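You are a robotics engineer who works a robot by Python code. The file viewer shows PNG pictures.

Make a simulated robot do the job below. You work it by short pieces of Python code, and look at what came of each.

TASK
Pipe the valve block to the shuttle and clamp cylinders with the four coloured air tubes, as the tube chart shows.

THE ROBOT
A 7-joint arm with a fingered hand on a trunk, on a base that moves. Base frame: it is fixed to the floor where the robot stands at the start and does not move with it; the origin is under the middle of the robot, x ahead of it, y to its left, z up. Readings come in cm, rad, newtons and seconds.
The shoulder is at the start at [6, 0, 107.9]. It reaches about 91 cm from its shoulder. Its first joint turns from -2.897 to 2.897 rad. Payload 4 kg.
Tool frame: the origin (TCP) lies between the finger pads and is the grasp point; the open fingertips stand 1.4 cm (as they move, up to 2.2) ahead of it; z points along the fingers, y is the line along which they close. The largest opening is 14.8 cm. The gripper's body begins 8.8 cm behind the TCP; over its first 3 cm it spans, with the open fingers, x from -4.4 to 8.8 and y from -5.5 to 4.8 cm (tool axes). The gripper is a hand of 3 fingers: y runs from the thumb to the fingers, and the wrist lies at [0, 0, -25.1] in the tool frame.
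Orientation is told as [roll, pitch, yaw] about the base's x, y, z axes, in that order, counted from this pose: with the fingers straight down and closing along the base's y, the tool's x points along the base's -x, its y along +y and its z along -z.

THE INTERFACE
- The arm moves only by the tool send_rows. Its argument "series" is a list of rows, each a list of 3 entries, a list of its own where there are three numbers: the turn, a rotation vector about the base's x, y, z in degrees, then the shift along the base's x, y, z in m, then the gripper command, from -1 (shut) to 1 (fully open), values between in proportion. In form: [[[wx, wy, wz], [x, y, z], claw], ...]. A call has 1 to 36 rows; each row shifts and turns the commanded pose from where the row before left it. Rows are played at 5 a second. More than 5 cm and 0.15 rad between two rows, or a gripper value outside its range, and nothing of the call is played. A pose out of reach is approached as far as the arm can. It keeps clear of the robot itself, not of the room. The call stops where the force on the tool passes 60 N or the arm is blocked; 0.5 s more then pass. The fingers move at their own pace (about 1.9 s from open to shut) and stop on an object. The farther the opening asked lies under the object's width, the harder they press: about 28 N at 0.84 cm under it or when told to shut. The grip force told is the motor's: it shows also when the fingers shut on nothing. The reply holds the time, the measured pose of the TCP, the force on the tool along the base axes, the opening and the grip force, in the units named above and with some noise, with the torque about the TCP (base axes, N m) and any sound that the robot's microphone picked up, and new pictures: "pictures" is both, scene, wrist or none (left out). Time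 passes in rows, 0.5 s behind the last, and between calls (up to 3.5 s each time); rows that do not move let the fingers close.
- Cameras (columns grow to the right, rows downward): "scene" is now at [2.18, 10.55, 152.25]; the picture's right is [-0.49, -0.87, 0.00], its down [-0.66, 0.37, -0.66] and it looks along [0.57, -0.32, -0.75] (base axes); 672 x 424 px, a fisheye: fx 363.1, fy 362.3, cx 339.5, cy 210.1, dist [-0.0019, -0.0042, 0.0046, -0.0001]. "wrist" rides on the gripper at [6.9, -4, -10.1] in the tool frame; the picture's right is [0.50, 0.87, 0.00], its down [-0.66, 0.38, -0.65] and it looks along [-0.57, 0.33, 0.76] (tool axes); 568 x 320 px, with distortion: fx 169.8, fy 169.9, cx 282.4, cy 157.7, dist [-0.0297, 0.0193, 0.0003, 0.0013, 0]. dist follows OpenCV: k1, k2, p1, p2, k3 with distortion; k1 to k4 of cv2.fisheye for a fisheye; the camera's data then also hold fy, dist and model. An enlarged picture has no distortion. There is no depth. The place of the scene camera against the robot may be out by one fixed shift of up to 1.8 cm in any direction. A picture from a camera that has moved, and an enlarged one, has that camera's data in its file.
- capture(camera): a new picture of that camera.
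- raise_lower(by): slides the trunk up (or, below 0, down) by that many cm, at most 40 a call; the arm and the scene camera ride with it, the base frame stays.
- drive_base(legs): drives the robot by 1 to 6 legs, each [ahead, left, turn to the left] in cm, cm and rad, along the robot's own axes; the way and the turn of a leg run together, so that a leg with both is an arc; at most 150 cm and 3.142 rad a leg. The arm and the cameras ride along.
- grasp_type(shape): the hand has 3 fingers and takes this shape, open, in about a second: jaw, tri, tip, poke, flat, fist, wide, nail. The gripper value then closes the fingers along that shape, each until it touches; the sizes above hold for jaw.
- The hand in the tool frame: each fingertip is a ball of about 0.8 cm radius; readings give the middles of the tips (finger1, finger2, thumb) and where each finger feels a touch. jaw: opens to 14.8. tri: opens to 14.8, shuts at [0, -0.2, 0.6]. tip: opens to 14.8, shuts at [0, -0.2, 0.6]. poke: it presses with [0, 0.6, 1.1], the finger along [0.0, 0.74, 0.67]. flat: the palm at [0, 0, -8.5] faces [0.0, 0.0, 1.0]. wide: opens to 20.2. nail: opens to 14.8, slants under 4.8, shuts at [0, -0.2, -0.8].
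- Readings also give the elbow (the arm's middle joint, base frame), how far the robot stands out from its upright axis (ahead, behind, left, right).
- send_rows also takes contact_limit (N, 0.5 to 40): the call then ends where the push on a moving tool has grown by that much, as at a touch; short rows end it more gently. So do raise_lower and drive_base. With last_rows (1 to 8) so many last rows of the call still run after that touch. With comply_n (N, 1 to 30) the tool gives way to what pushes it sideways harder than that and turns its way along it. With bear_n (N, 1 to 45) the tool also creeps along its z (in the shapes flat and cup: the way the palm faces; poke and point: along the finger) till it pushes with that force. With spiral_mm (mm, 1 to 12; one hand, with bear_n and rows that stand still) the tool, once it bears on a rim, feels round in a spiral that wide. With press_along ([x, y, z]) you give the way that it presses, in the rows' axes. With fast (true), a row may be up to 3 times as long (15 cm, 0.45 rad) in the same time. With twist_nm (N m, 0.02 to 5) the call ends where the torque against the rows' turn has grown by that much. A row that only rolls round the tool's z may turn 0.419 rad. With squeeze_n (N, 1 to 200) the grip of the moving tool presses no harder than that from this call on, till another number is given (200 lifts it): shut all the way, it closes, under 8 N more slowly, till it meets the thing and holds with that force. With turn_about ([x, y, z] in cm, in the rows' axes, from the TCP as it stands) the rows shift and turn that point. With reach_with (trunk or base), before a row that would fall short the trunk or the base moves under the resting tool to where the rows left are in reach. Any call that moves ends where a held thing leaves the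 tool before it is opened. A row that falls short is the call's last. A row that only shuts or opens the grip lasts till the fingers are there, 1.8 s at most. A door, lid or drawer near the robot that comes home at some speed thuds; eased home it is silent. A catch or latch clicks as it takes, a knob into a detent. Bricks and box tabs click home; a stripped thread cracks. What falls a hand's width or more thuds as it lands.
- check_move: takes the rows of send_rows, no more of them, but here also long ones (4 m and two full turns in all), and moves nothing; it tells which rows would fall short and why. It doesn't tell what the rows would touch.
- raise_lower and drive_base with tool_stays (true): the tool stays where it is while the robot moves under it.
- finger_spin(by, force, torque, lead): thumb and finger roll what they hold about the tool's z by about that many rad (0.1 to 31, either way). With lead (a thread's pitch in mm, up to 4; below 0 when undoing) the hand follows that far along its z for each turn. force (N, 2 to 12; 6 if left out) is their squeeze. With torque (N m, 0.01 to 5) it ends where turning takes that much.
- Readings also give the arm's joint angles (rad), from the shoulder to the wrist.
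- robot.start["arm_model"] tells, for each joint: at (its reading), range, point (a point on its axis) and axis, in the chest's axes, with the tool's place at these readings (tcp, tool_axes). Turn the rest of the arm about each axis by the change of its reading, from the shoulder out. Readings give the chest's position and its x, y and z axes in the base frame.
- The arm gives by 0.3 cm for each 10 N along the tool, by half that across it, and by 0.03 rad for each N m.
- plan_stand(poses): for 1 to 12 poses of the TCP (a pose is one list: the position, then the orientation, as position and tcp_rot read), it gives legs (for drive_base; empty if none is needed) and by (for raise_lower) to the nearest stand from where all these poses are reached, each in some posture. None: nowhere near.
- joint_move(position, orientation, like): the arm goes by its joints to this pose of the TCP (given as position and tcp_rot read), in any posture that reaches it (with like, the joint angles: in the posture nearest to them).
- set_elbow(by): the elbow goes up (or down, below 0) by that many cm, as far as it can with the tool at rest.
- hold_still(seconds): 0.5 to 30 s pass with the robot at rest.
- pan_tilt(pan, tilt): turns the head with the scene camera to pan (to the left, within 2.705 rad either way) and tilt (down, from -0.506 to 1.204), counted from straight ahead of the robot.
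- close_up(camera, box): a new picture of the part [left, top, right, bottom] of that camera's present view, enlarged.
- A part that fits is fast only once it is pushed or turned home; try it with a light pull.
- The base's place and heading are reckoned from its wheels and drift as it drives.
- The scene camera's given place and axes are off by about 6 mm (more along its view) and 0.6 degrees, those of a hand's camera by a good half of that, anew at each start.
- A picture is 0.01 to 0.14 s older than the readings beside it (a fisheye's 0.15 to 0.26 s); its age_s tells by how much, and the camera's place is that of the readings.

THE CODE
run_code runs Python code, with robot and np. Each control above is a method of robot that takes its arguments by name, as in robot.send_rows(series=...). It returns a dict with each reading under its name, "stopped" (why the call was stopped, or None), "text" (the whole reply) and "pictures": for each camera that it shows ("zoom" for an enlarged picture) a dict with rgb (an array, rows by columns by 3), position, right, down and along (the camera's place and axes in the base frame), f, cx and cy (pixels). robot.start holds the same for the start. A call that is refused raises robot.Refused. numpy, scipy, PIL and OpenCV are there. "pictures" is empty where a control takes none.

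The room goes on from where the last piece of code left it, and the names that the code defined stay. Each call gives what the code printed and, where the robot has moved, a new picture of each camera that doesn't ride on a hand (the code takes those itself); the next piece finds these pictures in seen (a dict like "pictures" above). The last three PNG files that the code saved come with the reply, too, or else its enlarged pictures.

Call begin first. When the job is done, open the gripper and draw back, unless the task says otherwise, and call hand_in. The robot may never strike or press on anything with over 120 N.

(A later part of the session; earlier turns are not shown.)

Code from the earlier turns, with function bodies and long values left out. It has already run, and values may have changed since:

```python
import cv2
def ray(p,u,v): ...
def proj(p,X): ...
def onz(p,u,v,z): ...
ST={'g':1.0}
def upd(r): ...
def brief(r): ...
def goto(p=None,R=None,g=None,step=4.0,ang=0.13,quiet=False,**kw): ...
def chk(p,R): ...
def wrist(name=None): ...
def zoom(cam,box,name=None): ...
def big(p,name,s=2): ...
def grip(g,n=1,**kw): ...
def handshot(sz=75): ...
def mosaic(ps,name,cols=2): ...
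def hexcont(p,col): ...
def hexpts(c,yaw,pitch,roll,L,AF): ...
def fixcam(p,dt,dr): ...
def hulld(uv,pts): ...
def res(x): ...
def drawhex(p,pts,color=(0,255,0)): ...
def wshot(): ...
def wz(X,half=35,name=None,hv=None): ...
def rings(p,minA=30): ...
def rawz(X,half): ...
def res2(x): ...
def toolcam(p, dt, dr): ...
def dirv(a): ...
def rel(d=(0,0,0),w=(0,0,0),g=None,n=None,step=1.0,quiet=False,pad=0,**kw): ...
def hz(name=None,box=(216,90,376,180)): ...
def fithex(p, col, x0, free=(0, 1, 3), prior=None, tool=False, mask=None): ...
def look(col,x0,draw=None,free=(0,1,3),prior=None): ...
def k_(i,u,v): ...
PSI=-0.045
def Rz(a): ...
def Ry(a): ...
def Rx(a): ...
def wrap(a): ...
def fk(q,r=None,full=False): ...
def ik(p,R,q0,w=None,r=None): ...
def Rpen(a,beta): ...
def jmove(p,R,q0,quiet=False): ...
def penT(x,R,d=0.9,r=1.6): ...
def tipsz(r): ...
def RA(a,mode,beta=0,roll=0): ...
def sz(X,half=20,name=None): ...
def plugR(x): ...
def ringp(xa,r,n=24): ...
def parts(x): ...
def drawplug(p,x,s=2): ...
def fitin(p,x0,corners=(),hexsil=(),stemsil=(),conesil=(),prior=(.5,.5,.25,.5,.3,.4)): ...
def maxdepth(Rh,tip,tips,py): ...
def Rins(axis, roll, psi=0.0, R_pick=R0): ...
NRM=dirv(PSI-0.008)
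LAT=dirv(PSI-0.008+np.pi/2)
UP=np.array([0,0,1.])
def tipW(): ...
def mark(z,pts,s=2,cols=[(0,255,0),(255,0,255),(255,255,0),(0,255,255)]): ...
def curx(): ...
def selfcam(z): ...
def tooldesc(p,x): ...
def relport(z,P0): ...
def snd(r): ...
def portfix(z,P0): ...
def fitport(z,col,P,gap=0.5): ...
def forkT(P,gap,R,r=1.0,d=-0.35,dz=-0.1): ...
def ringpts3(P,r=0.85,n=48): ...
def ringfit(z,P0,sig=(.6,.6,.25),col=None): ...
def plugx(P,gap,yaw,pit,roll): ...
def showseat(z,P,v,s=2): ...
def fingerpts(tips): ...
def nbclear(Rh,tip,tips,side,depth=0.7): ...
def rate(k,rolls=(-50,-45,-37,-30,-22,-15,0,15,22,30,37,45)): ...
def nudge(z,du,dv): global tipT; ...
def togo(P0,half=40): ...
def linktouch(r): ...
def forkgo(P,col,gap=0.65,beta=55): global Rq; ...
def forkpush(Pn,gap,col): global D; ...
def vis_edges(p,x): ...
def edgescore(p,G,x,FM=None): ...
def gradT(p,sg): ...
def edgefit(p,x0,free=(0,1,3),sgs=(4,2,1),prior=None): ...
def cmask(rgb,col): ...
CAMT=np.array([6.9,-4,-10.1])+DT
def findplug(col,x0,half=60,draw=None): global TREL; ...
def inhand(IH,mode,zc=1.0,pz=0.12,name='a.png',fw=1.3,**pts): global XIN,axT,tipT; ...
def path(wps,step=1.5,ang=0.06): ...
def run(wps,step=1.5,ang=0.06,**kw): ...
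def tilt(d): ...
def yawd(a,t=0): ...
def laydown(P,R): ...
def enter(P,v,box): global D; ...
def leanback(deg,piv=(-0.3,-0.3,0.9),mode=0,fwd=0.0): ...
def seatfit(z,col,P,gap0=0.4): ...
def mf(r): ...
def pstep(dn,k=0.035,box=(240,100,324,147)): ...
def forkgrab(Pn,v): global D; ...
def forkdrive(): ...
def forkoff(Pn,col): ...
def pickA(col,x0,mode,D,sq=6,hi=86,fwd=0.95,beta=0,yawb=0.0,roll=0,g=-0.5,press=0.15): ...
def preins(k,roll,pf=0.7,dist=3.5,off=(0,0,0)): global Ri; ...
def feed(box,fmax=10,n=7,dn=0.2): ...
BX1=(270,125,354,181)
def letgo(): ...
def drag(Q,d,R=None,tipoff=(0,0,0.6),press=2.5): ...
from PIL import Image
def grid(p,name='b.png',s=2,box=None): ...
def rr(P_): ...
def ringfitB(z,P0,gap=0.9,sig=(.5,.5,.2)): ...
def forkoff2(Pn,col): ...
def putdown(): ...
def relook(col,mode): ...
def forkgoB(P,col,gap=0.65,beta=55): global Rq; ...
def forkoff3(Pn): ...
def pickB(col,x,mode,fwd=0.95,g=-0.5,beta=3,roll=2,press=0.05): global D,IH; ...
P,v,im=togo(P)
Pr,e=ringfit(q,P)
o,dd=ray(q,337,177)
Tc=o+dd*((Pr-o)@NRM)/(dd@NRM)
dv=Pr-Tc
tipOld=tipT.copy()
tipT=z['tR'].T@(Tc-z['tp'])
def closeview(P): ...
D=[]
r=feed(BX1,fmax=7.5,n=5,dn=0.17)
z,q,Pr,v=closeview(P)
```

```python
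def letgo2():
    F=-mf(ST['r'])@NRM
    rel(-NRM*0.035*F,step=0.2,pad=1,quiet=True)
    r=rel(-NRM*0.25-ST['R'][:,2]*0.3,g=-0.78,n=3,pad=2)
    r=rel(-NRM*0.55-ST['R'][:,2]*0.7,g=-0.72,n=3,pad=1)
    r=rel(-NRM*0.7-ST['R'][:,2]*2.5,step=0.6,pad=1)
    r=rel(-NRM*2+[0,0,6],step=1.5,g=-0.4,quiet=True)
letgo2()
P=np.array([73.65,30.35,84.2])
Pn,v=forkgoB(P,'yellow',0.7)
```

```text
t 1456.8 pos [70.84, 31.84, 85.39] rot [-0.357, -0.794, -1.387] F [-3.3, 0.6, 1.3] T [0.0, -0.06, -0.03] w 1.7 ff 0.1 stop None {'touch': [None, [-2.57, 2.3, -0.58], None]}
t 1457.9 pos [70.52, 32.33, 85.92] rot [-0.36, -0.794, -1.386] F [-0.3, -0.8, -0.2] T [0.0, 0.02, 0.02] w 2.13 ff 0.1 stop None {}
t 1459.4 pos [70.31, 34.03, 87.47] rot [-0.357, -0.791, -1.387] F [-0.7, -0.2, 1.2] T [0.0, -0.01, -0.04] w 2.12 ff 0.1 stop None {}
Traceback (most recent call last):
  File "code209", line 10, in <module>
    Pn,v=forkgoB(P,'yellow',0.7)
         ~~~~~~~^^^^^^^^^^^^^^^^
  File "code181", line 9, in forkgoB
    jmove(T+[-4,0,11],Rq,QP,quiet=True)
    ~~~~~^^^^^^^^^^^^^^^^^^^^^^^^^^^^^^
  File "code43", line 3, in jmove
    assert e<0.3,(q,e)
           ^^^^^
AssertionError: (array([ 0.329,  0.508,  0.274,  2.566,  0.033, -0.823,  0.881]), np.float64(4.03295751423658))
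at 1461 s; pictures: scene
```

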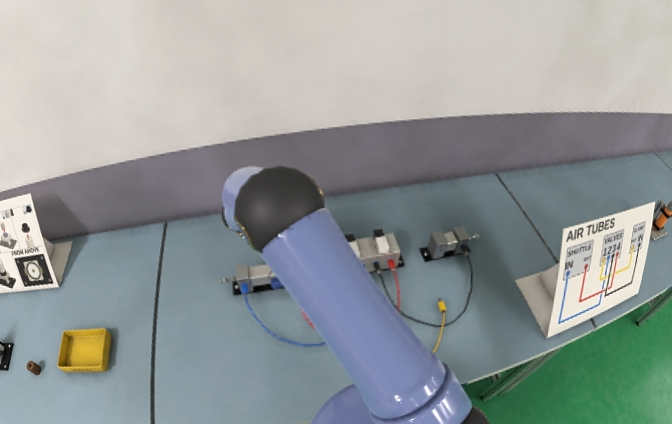

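```python
r=rel([0,0,3],step=1.5,quiet=True)
r=upd(robot.drive_base(legs=[[-10.0,0,0.0]])); print(r['robot x, y, heading'],r['position'],r['stopped'])
Pn,v=forkgoB(P,'yellow',0.7)
```

```text
[9.07, 33.69, -0.023] [58.62, 34.56, 96.57] None
[73.578 30.487 84.177] 0.19989184640445914 [ 0.7   -0.074  0.04   0.184] 1.571955904739884
t 1469.6 pos [69.64, 30.46, 86.32] rot [0.626, 0.786, -2.398] F [0.2, 0.4, 0.5] T [0.01, 0.01, 0.0] w 3.27 ff 0.0 stop None {}
[73.334 30.405 84.151] 0.19971689915426238 [ 0.579  0.006 -0.047  0.118] 1.5730730987942554
at 1470 s; pictures: scene, a.png
```

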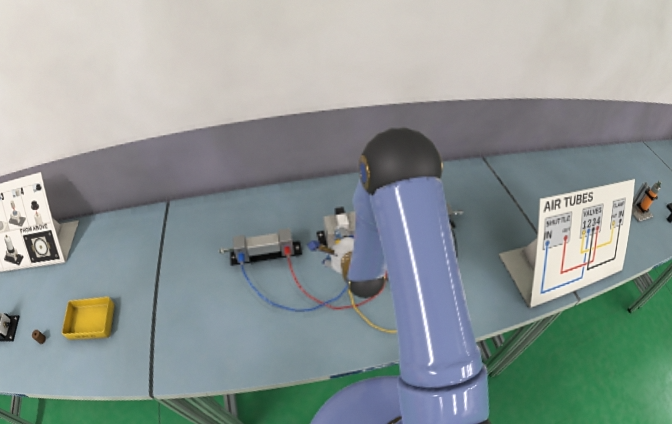

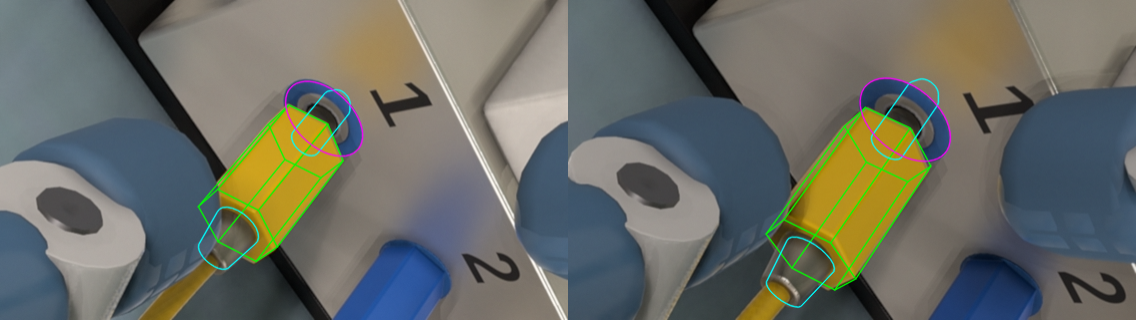

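```python
v=np.array([0.62,-0.02,-0.025,v[3]]); Pn=Pn+np.array([0.05,0.02,0])
forkgrab(Pn,v)
ok=forkdrive(); print(ok)
mosaic([cv2.resize(d_,(378,212)) for d_ in D],'a.png',3)
```

```text
off [-0.003 -0.111 -0.084]
t 1471.5 pos [69.78, 30.43, 84.92] rot [0.621, 0.791, -2.4] F [-0.2, -0.2, -0.2] T [-0.04, 0.03, -0.02] w 3.27 ff 0.0 stop None {}
t 1474.9 pos [69.66, 30.55, 84.89] rot [0.619, 0.793, -2.403] F [-3.3, -0.3, 0.4] T [0.02, 0.01, -0.03] w 0.67 ff 4.8 stop None {'touch': [[0.89, 0.29, 1.32], [-0.62, 0.45, 1.0], [-0.01, -0.61, 0.86]]}
[[0.97, 0.65, 0.62], [-1.04, 0.47, 0.58], [0.01, -1.08, 0.63]] [-4.08, -0.21, 0.84]
[69.73, 30.62, 84.94] [-6.45, -0.09, 1.4] [[1.04, 0.59, 0.6], [-1.04, 0.47, 0.58], [0.01, -1.08, 0.63]] 4.9 [] None
[69.86, 30.56, 84.95] [-10.03, 0.38, 1.49] [[1.04, 0.59, 0.6], [-1.04, 0.47, 0.58], [0.01, -1.08, 0.63]] 4.8 [] None
[70.04, 30.61, 85.02] [-13.42, 1.21, 1.18] [[1.0, 0.61, 0.54], [-1.01, 0.45, 0.56], [0.0, -1.19, 0.61]] 4.8 [] None
[70.44, 30.56, 85.12] [-10.48, -0.01, 0.32] [[1.0, 0.61, 0.54], [-1.01, 0.45, 0.56], [-0.04, -1.02, 0.68]] 4.9 ['heard: snap'] None
[70.45, 30.55, 85.12] [-11.97, 0.66, 0.08] [[1.0, 0.61, 0.54], [-1.01, 0.45, 0.56], [-0.04, -1.02, 0.68]] 5.5 [] None
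True
at 1481 s; pictures: scene, a.png
```

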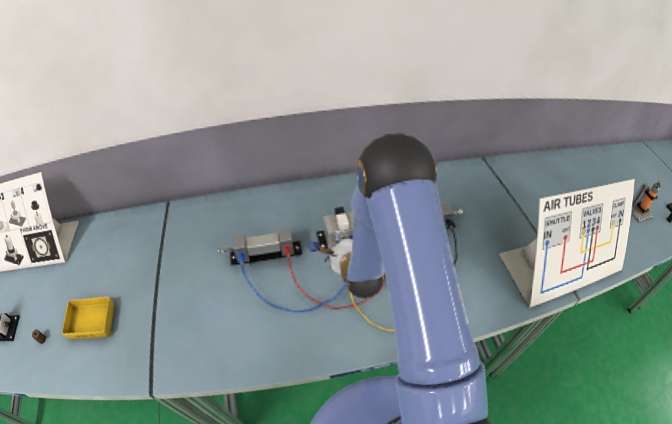

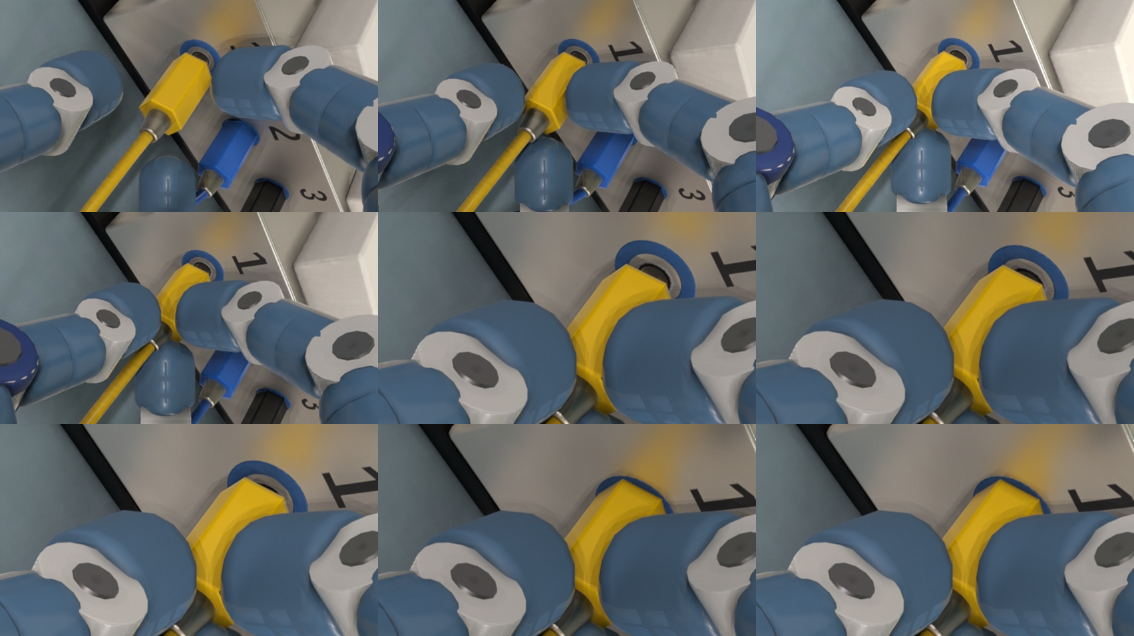

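```python
forkoff3(Pn)
r=jmove([60,30,100],RA(0,0),[0,0.5,0,1.6,0,1.0,-1.57])
r=upd(robot.drive_base(legs=[[1.5,-19.0,0.0]])); print(r['robot x, y, heading'],r['position'],r['stopped'])
r=goto([58.5,9.5,90],RA(0,0),g=-0.5,quiet=True); rel(pad=2,quiet=True)
w=wshot(); big(w,'b.png')
```

```text
[70.29, 30.39, 85.15] [-1.08, 1.69, -0.26] [[0.78, 0.56, 0.4], [-0.82, 0.47, 0.51], [-0.04, -1.02, 0.68]] 10.7 [] None
[70.05, 30.65, 85.23] [2.73, 0.2, 1.91] [[0.55, 0.44, 0.25], [-0.88, 0.64, 0.56], [0.02, -0.69, 0.36]] 14.5 [] None
t 1492.6 pos [60.12, 30.01, 99.98] rot [-0.004, 0.0, 0.004] F [-0.4, -0.9, 0.5] T [-0.02, 0.0, -0.01] w 4.38 ff 0.0 stop None {}
[ 0.048  0.456 -0.     1.81   0.     0.875 -1.643] [0.065, 0.459, 0.023, 1.808, -0.017, 0.874, -1.632]
[9.58, 14.0, -0.024] [61.08, 10.37, 99.89] None
at 1496 s; pictures: scene, a.png, b.png
```

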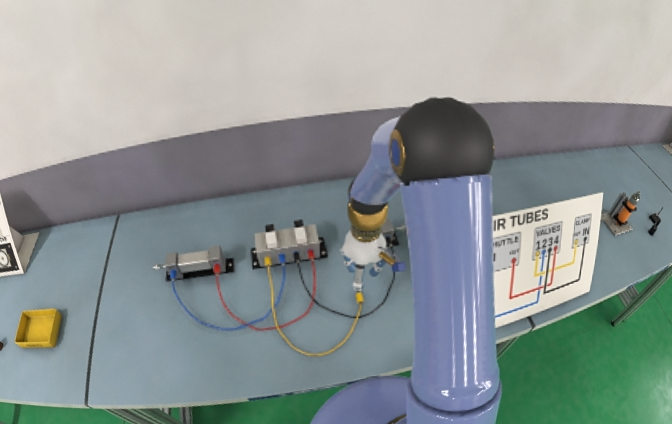

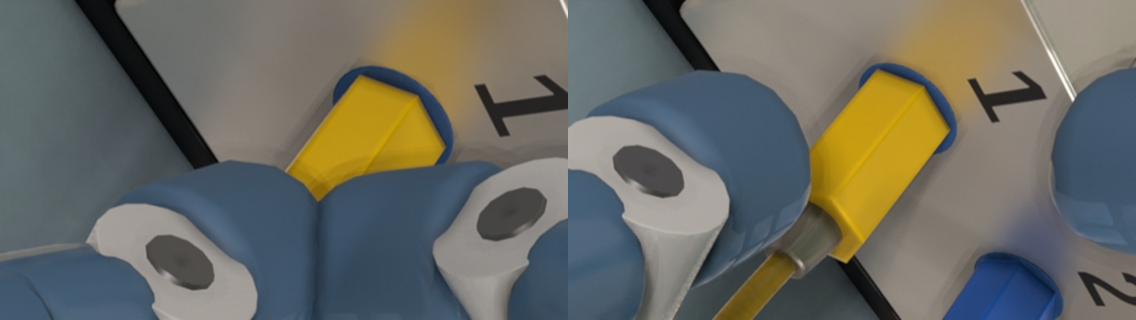

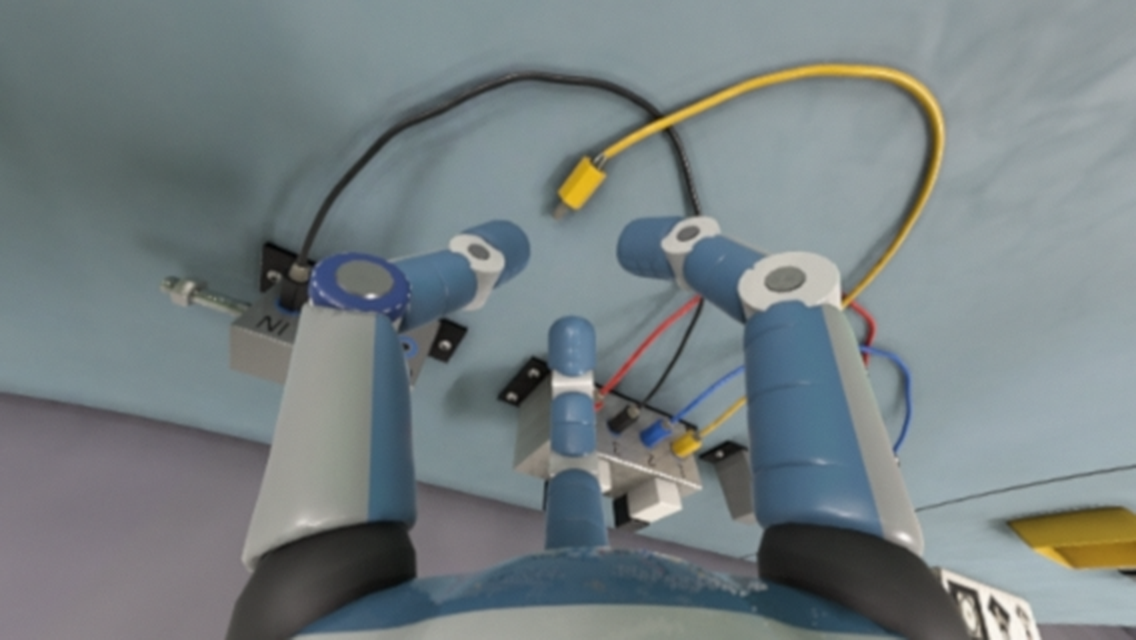

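```python
a_=onz(w,594/2,167/2,80.75); b_=onz(w,569/2,200/2,80.75); c_=(a_+b_)/2; yw=np.arctan2(*(b_-a_)[[1,0]]); print(c_,yw)
for uv in [(400,128),(525,75),(600,85),(665,120),(690,190)]: print(onz(w,uv[0]/2,uv[1]/2,80.3))
goto([c_[0],c_[1],87],RA(yw,1),g=-0.5,quiet=True); rel(pad=2,quiet=True)
D=[]; x=findplug('yellow',[c_[0],c_[1],80.75,yw,0,0],draw=D)
assert np.linalg.norm(x[:2]-c_[:2])<1
x=pickB('yellow',x,1,0.8,g=-0.52)
```

```text
[57.518  9.775 80.75 ] -0.10405160740029641
[59.927 -0.069 80.3  ]
[54.512  4.704 80.3  ]
[53.026  8.098 80.3  ]
[52.596 11.905 80.3  ]
[54.692 15.653 80.3  ]
plug [57.482  9.839 80.75  -0.123] err 0.58 in tool [ 0.221 -0.109  5.938]
plug [57.573  9.757 80.75  -0.123] err 0.73 in tool [ 0.02  -0.346  5.217]
plug [57.489  9.774 80.75  -0.127] err 1.09 in tool [0.001 0.652 2.671]
plug [57.533  9.841 80.75  -0.143] err 1.04 in tool [0.013 0.956 1.236]
  corr [0.06  0.114 0.   ] fwd now 0.87
plug [57.547  9.785 80.75  -0.139] err 1.14 in tool [-0.019  0.845  1.129]
  corr [-0.035  0.036  0.   ] fwd now 0.78
t 1505.8 pos [56.6, 9.44, 81.65] rot [0.055, 0.002, -1.169] F [0.2, -0.1, 0.6] T [-0.03, 0.04, -0.02] w 3.59 ff 0.0 stop stopped in row 4: the force on the tool changed by as much as was asked; the commanded pose now lies on the row's line, as far along as the tool got {'touch': [None, None, [-0.11, -2.75, 1.5]]}
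t 1510.0 pos [56.67, 9.52, 81.57] rot [0.057, 0.003, -1.167] F [-0.7, 0.1, 4.2] T [0.09, -0.02, 0.01] w 1.51 ff 5.0 stop None {'touch': [[1.03, 0.57, 0.97], [-0.62, 0.74, 0.8], [0.38, -0.83, 0.77]]}
[[1.32, 0.81, 0.59], [-1.15, 0.52, 0.38], [0.05, -1.28, 0.51]] [81.03 81.22 80.99] [0.03, -0.13, 3.56]
[56.67, 9.51, 81.57] [-0.09, 0.0, 3.86] [[1.32, 0.81, 0.59], [-1.15, 0.52, 0.38], [0.05, -1.28, 0.51]]
[56.69, 9.6, 81.61] [-0.3, 0.06, 1.59] [[1.32, 0.81, 0.59], [-1.1, 0.46, 0.39], [-0.05, -1.12, 0.47]]
[56.61, 9.5, 81.83] [-0.23, -0.11, 0.93] [[1.35, 0.85, 0.56], [-1.02, 0.42, 0.44], [-0.02, -1.07, 0.36]]
t 1517.6 pos [56.62, 9.46, 84.63] rot [0.055, 0.002, -1.169] F [0.6, 0.1, -0.6] T [-0.02, 0.0, 0.01] w 1.33 ff 6.1 stop None {'touch': [[0.8, 0.59, 0.85], [-0.57, 0.58, 1.18], [0.21, -0.59, 0.68]]}
[[1.25, 0.8, 0.51], [-1.02, 0.42, 0.44], [0.11, -0.99, 0.5]]
at 1518 s; pictures: scene, b.png, a.png
```

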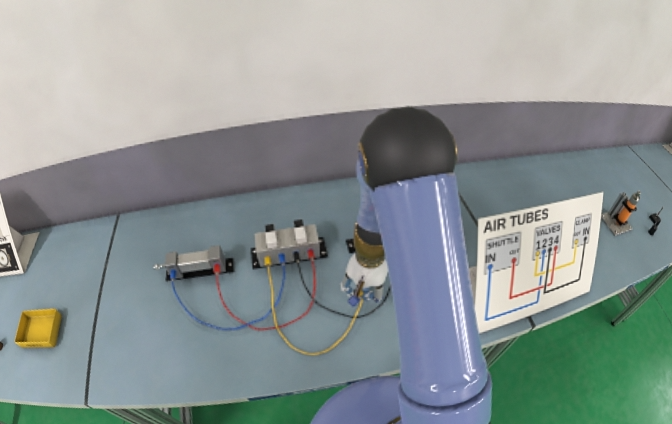

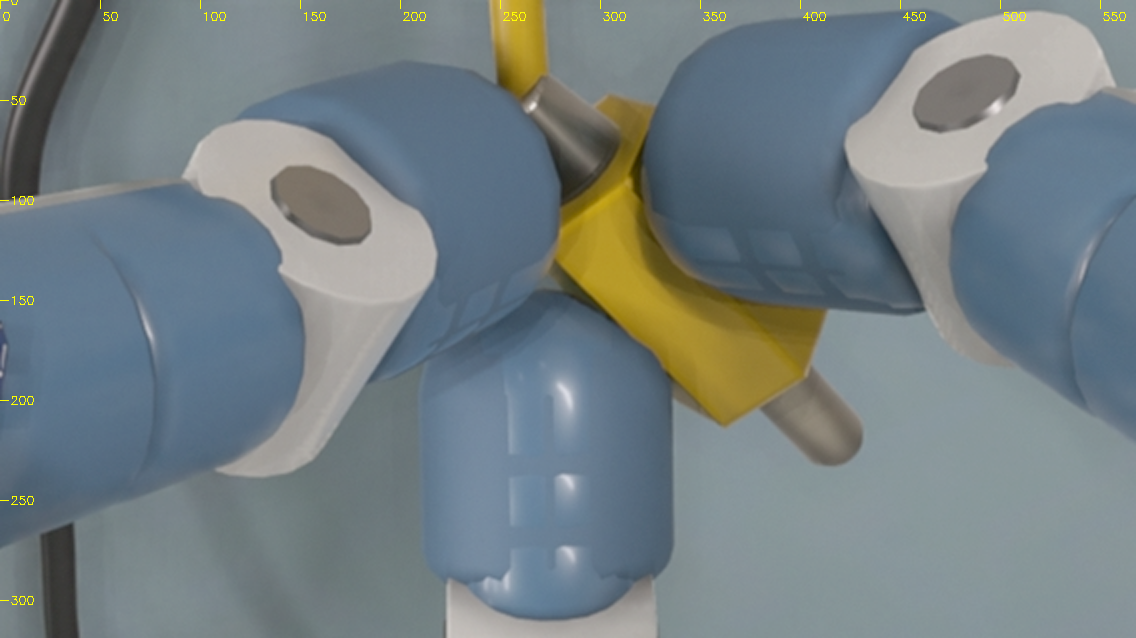

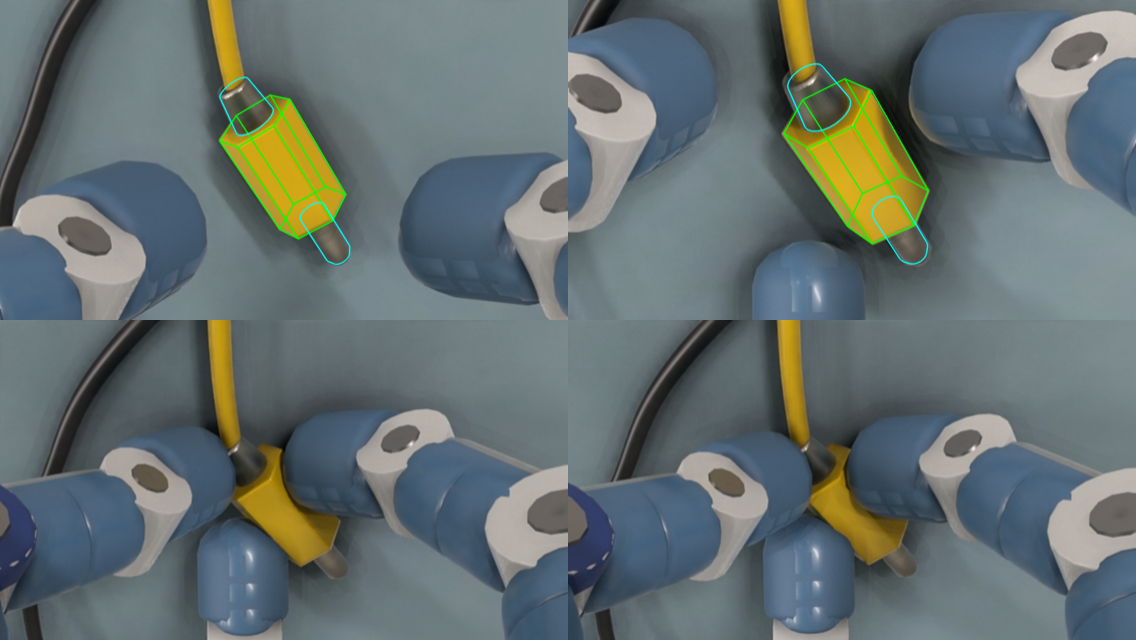

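```python
tipT=np.array([-0.85,3.4,1.0]); axT=np.array([-0.32,0.946,-0.04])
Ri=Rins(axT,0,PSI-0.008); P0=np.array([72.3,5.1,84.2])
pp=P0-NRM*5.0-Ri@tipT; print(pp); chk(pp+NRM*6.5,Ri)
for k in range(5):
    r=goto(pp,Ri,step=0.5,ang=0.05,quiet=True)
    if not r['stopped']: break
r=rel(pad=6); print(r['joint angles'],r['fingertips'])
IH=hz(None,(238,115,334,180)); grid(IH)
z=wz(P0-NRM*1.8+[0,0,0.3],62); q=selfcam(z)
for g in rings(z):
    o,dd=ray(q,g[0],g[1]); print(g,o+dd*(1.70*z['f']/g[2])/(dd@q['along']))
Image.fromarray(drawplug(q,curx())).save('a.png')
```

```text
[63.847  5.264 85.339]
every row is in reach
fingertips at the last pose, as now bent (base frame): [[70.7, 6.4, 84.9], [71.0, 4.1, 85.0], [69.3, 4.7, 85.1]]
t 1523.1 pos [63.85, 5.27, 85.32] rot [-0.031, 0.011, -1.305] F [-0.7, 0.1, -0.5] T [0.01, -0.01, 0.01] w 1.3 ff 6.0 stop None {'touch': [[0.85, 0.64, 0.75], [-0.61, 0.53, 1.19], [0.24, -0.49, 0.79]]}
[-0.051, 0.857, -0.274, 1.667, 0.319, 0.695, -0.679] [[1.25, 0.77, 0.43], [-1.09, 0.3, 0.36], [0.11, -0.99, 0.5]]
[282.081 203.888  75.464  59.141] [71.795  4.308 84.296]
at 1523 s; pictures: scene, b.png, a.png
```

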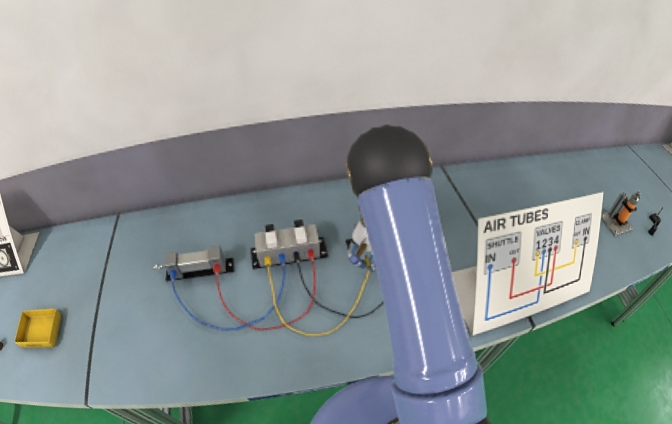

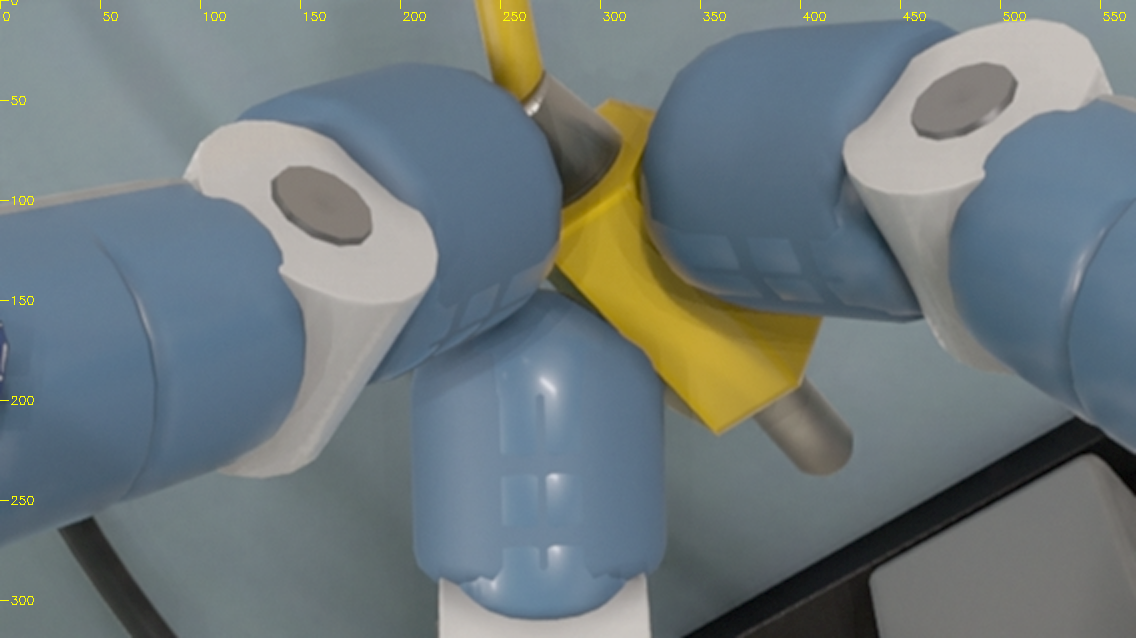

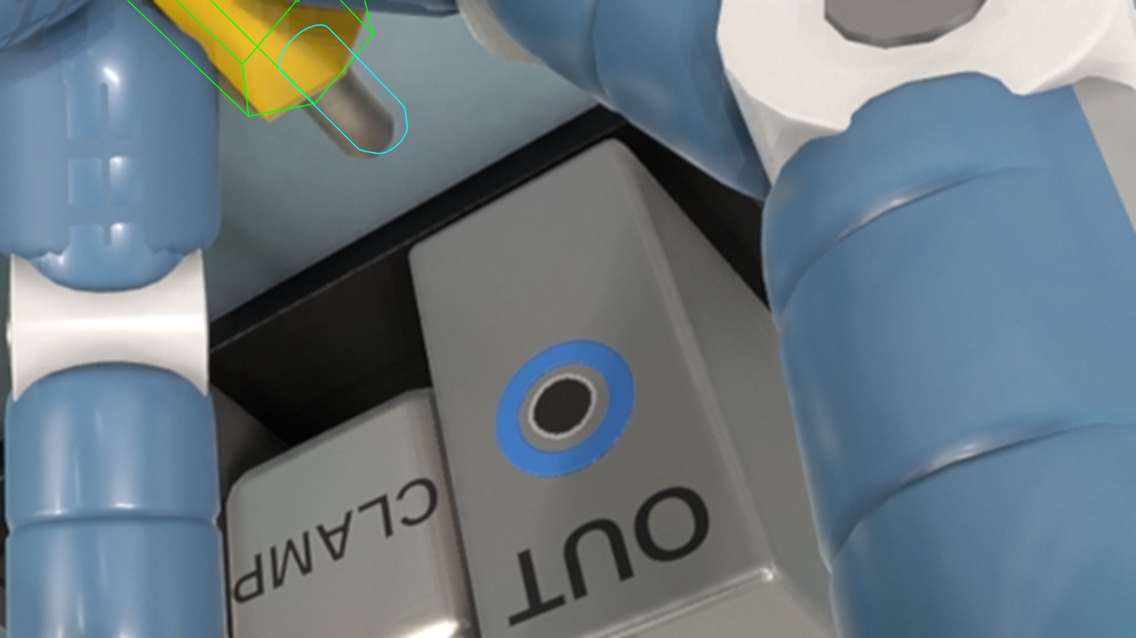

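```python
xi=inhand(IH,1,fw=1.0,pz=.12,zc=1.15,corners=[(360,217.5),(400,193),(303.5,49.5),(317,96)],hexsil=[(380,206),(409,165),(342,207)],stemsil=[(380,213),(390,223),(402,234),(405,191),(416,204),(425,216),(425,227),(413,237)],conesil=[(274,37),(290,51),(307,67)])
dr_=tipT-CAMT; tipT=tipT+0.22*dr_/np.linalg.norm(dr_); print(tipT)
rate('COUT',(-37,-30,-22,-15,-10,-5,0,3,6,10))
```

```text
cost 8.8
centre [0.001 0.895 1.02 ] axis [-0.377  0.926  0.003] tip [-0.98   3.303  1.028]
mirrored [-3.35  -0.803  1.028] [-0.991 -0.136  0.003]
[-1.086  3.41   1.188]
(-37, -30, -22, -15, -10, -5, 0, 3, 6, 10)
COUT [0.95 0.92 0.86 0.82 0.81 0.87 0.99 1.1  1.22 1.13]
nb -1 [2.02 1.84 1.64 1.46 1.31 1.12 0.91 0.78 0.63 0.43]
nb 1 [-1.33 -0.91 -0.41  0.01  0.29  0.55  0.8   0.93  1.06  1.22]
at 1523 s; pictures: a.png
```

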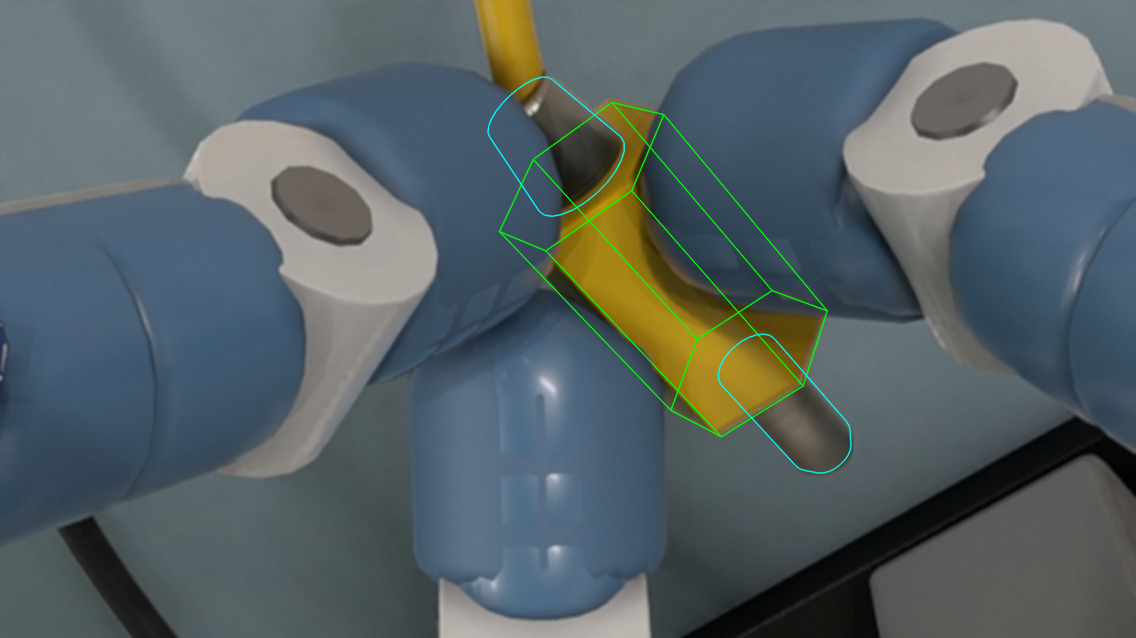

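```python
Ri=Rins(axT,3,PSI-0.008); P0=np.array([71.85,4.3,84.2])
goto(P0-NRM*3.0-Ri@tipT,Ri,step=0.5,ang=0.04); rel(pad=2,quiet=True)
P,v,im=togo(P0)
rel(v-NRM*1.1,step=0.4,pad=2,contact_limit=2.5,quiet=True)
P,v,im=togo(P)
rel(v-NRM*0.45,step=0.3,pad=2,contact_limit=2.5,quiet=True)
P,v,im2=togo(P)
r=rel(v-NRM*(v@NRM),pad=1,quiet=True)
r=rel(NRM*(v@NRM+0.25),step=0.1,pad=2,contact_limit=2.0)
r=rel(pad=3,quiet=True); print(r['position'],r['mean force'],r['fingertips'])
z,q,Pr,v=closeview(P); mosaic([cv2.resize(im,(568,320)),cv2.resize(im2,(568,320))],'a.png')
```

```text
t 1524.3 pos [65.37, 4.24, 85.53] rot [0.016, 0.05, -1.232] F [-0.1, 0.1, -0.9] T [0.02, 0.0, -0.04] w 1.31 ff 6.0 stop None {'touch': [[0.75, 0.63, 0.76], [-0.58, 0.58, 1.29], [0.15, -0.58, 0.83]]}
port [71.92   4.228 84.295] e 0.33 to go (n,lat,up) [ 2.982 -0.053 -0.059]
port [71.874  4.147 84.151] e 0.32 to go (n,lat,up) [ 1.153 -0.042 -0.033]
port [71.865  4.211 84.178] e 0.42 to go (n,lat,up) [ 0.457  0.066 -0.006]
t 1530.7 pos [68.32, 4.17, 85.35] rot [0.017, 0.048, -1.231] F [-0.2, -0.4, -0.1] T [0.02, 0.0, -0.01] w 1.19 ff 5.9 stop stopped in row 8: the force on the tool changed by as much as was asked; the commanded pose now lies on the row's line, as far along as the tool got {'touch': [[0.61, 0.61, 0.92], [-0.48, 0.63, 1.04], [0.02, -0.81, 1.18]]}
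[68.32, 4.17, 85.32] [-0.14, 0.09, -0.11] [[1.14, 0.54, 0.5], [-0.94, 0.35, 0.43], [0.11, -0.99, 0.5]]
ring [71.78   4.283 84.152] [339.729 213.633] tip px [353.786 217.347] to go [-0.113 -0.059  0.015] px per 0.1 lat,up,n [11.283 -6.471] [2.332 8.556] [6.869 7.74 ]
at 1532 s; pictures: scene, b.png, a.png
```

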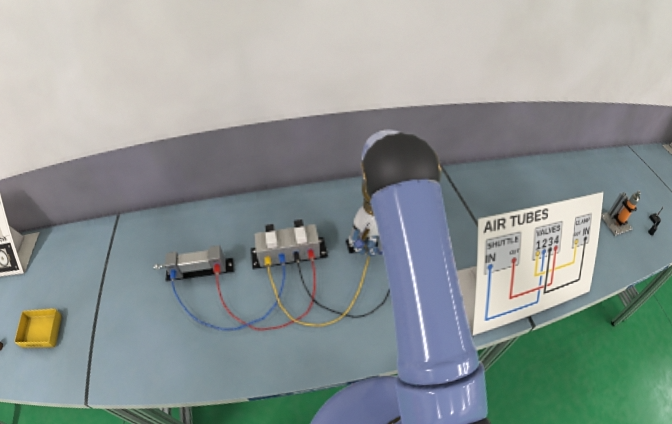

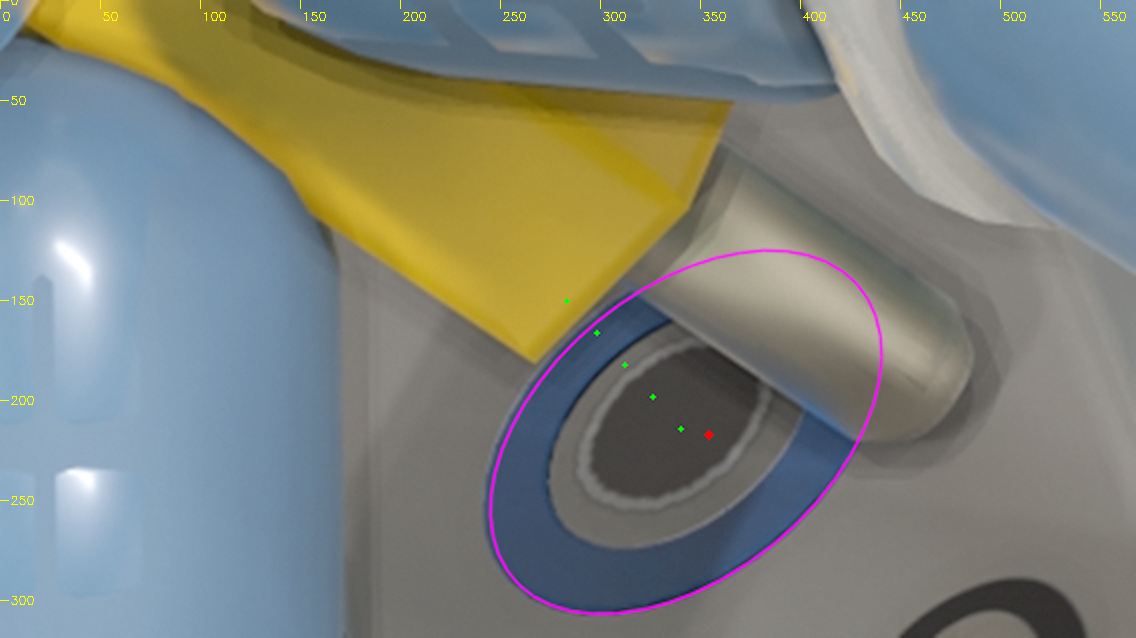

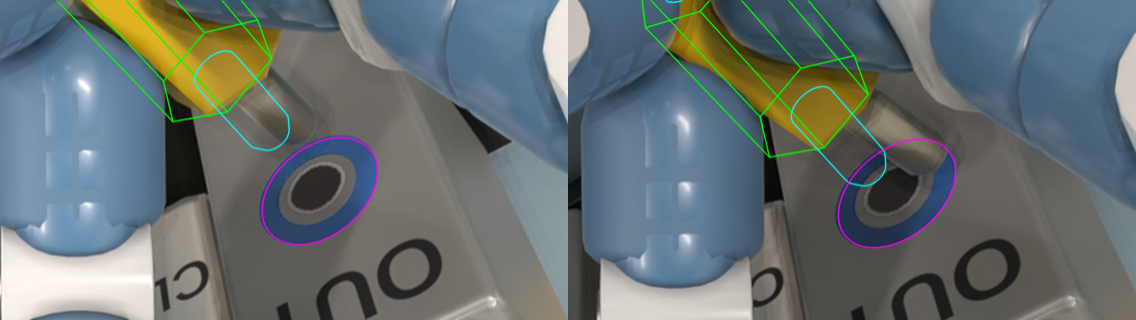

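```python
r=rel(-NRM*2.0,step=0.3,pad=8); print(r['fingertips'])
IH=hz(None,(238,115,334,180)); grid(IH)
```

```text
t 1534.8 pos [66.11, 4.31, 85.3] rot [0.017, 0.05, -1.233] F [0.1, 1.1, 0.3] T [0.0, 0.03, 0.02] w 1.13 ff 5.9 stop None {'touch': [[0.58, 0.63, 0.85], [-0.61, 0.63, 1.09], [0.03, -0.75, 1.19]]}
[[1.14, 0.54, 0.5], [-0.94, 0.35, 0.43], [0.11, -0.99, 0.5]]
at 1535 s; pictures: scene, b.png
```

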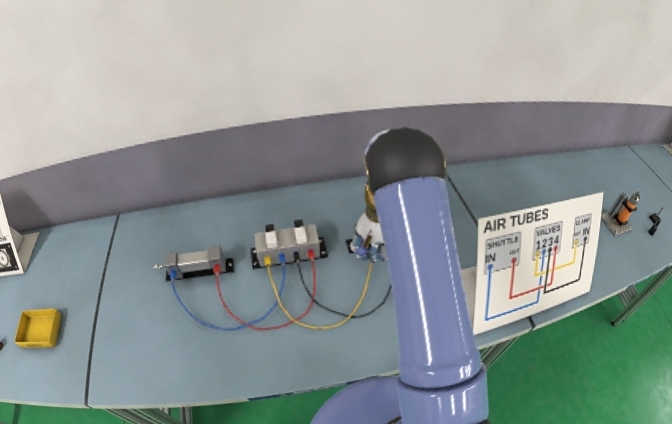

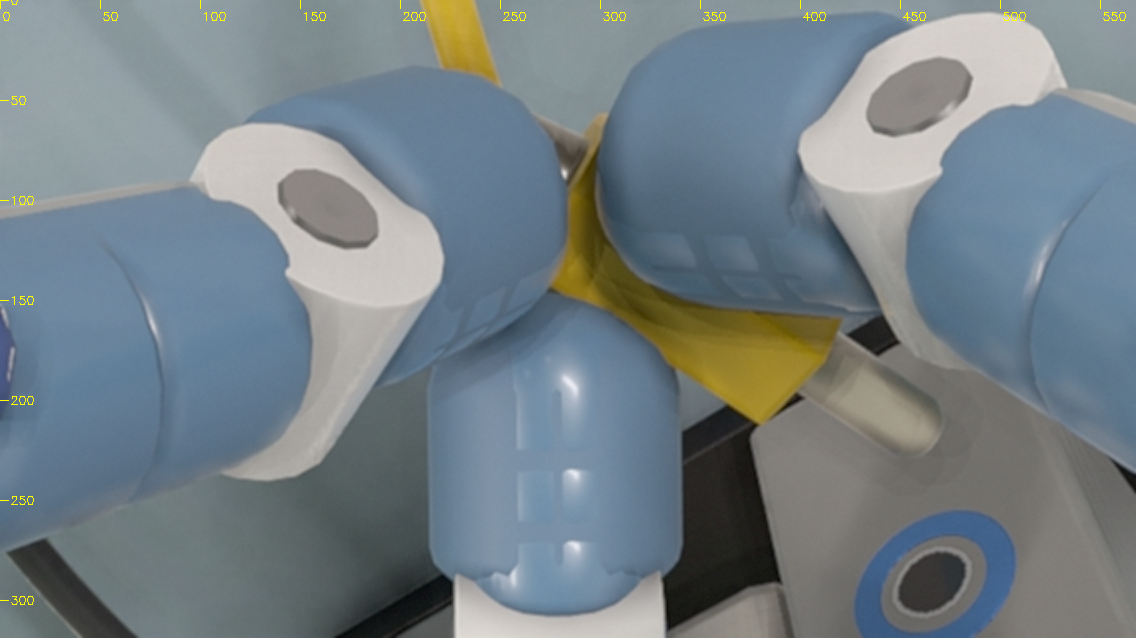

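```python
xi=inhand(IH,1,fw=1.1,pz=.12,zc=1.15,corners=[(381,212.5),(412,182),(299,57.5)],hexsil=[(396,198),(419,163),(345,188)],stemsil=[(402,198),(425,213),(448,226),(422,168),(445,184),(466,201),(471,212),(460,227)],conesil=[(272,58),(282,63),(292,69)])
dr_=tipT-CAMT; tipT=tipT+0.3*dr_/np.linalg.norm(dr_); print(tipT)
rate('COUT',(-50,-45,-37,-30,-22,-15,-10,-5,0,5))
```

```text
cost 7.0
centre [0.084 0.98  1.023] axis [-0.046  0.977 -0.21 ] tip [-0.035  3.519  0.477]
mirrored [-3.065 -1.729  0.477] [-0.869 -0.449 -0.21 ]
[-0.168  3.676  0.695]
(-50, -45, -37, -30, -22, -15, -10, -5, 0, 5)
COUT [1.13 1.14 1.14 1.11 1.06 1.02 1.01 1.07 1.19 1.14]
nb -1 [2.54 2.44 2.26 2.1  1.9  1.66 1.46 1.24 1.   0.75]
nb 1 [-1.58 -1.7  -1.32 -0.91 -0.42  0.01  0.3   0.57  0.82  1.06]
at 1535 s; pictures: a.png
```

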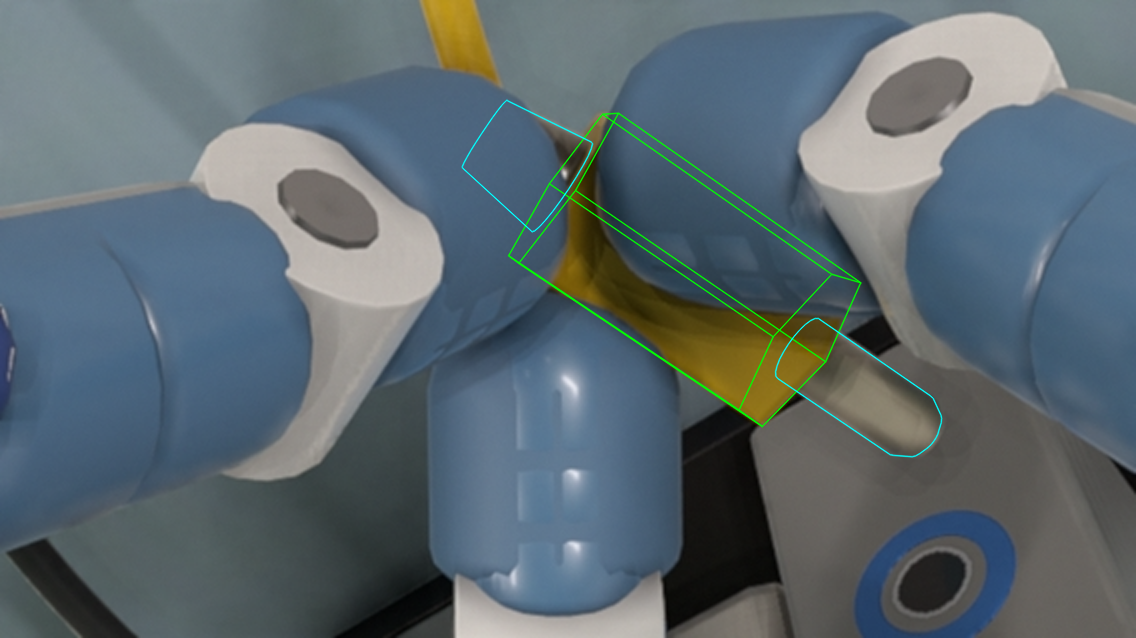

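```python
a=axT.copy(); a[2]+=0.02; a/=np.linalg.norm(a)
Ri=Rins(a,0,PSI-0.008); P0=np.array([71.85,4.22,84.18])
chk(P0+NRM*1.0-Ri@tipT,Ri)
for k in range(5):
    r=goto(P0-NRM*2.2-Ri@tipT,Ri,step=0.4,ang=0.04,quiet=True)
    if not r['stopped']: break
r=rel(pad=3); print(r['joint angles'],r['fingertips'])
P,v,im=togo(P0)
rel(v-NRM*1.0,step=0.3,pad=3,contact_limit=2.5,quiet=True)
P,v,im2=togo(P)
Image.fromarray(cv2.resize(im2,(1136,640))).save('a.png')
```

```text
every row is in reach
fingertips at the last pose, as now bent (base frame): [[70.0, 5.4, 85.1], [69.9, 3.3, 85.1], [68.6, 4.3, 85.4]]
t 1538.1 pos [66.3, 4.42, 85.66] rot [-0.195, 0.011, -1.578] F [0.2, -0.3, -1.4] T [-0.01, 0.02, -0.02] w 1.12 ff 6.4 stop None {'touch': [[0.64, 0.66, 0.98], [-0.57, 0.55, 1.06], [-0.05, -0.97, 1.28]]}
[-0.061, 1.023, -0.349, 1.333, 0.318, 1.037, -0.368] [[1.14, 0.54, 0.5], [-1.03, 0.45, 0.49], [0.02, -0.93, 0.34]]
port [71.851  4.245 84.112] e 0.86 to go (n,lat,up) [ 2.078  0.113 -0.152]
port [72.039  4.296 83.961] e 0.94 to go (n,lat,up) [ 1.107 -0.137 -0.122]
at 1540 s; pictures: scene, a.png
```

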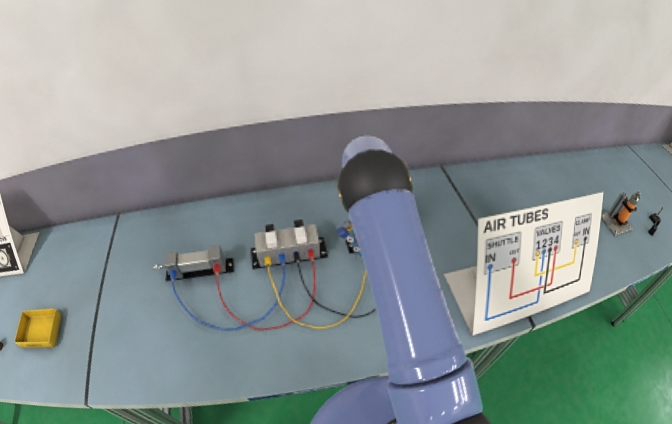

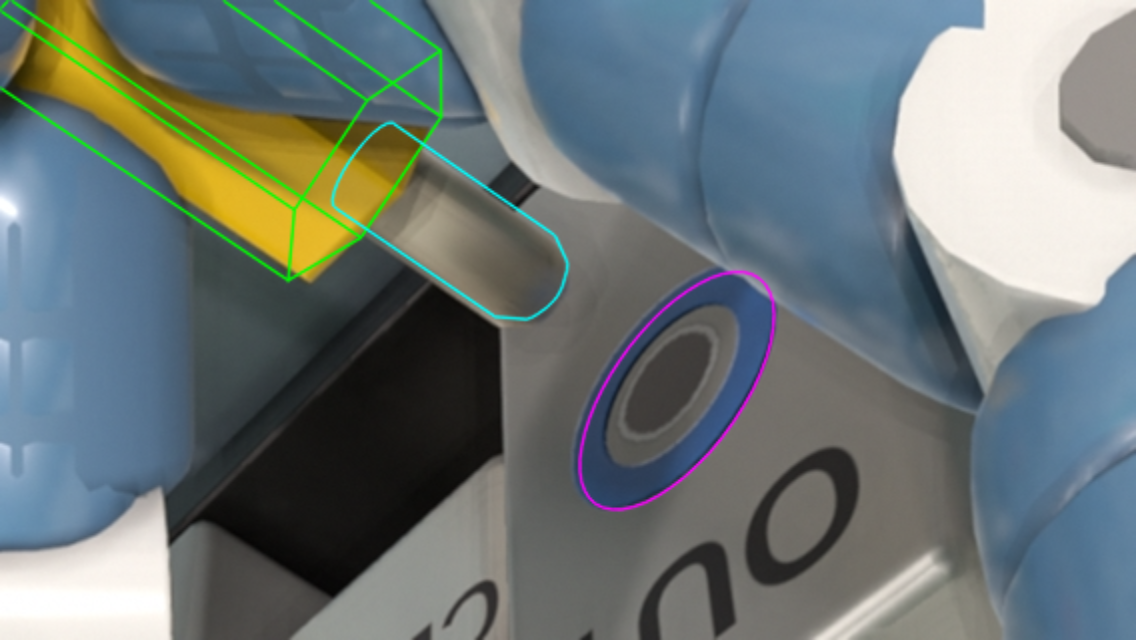

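```python
P=P0.copy()
def look2(P):
    z=wz(P-NRM*0.5,24); q=selfcam(z)
    im=z['rgb'].copy(); cv2.polylines(im,[np.round(proj(q,ringpts3(P))*8).astype(np.int32)],True,(255,0,255),1,cv2.LINE_AA,3)
    tp_=proj(q,z['tp']+z['tR']@tipT)[0]; cv2.circle(im,tuple(np.round(tp_).astype(int)),2,(255,0,0),-1)
    v=P-(z['tp']+z['tR']@tipT); c=proj(q,P)[0]
    print('ring',c,'tip px',tp_,'to go',np.array([v@NRM,v@LAT,v[2]]),'px per 0.1 lat,up,n',proj(q,P+LAT*.1)[0]-c,proj(q,P+UP*.1)[0]-c,proj(q,P+NRM*.1)[0]-c)
    grid({'rgb':im}); return z,q,v
v=P-(ST['p']+ST['R']@tipT); print(v)
r=rel(v-NRM*0.45,step=0.2,pad=3,contact_limit=2.5); 
z,q,v=look2(P)
```

```text
[ 0.909 -0.272  0.096]
t 1541.1 pos [68.06, 4.27, 85.62] rot [-0.195, 0.011, -1.578] F [-0.1, -0.5, 0.1] T [0.01, -0.03, 0.0] w 1.14 ff 5.6 stop None {'touch': [[0.53, 0.62, 1.03], [-0.47, 0.69, 0.98], [0.04, -0.87, 1.23]]}
ring [351.468 201.641] tip px [304.467 195.127] to go [ 0.312  0.145 -0.044] px per 0.1 lat,up,n [ 9.521 -8.772] [0.714 8.03 ] [10.727  7.243]
at 1541 s; pictures: scene, b.png
```

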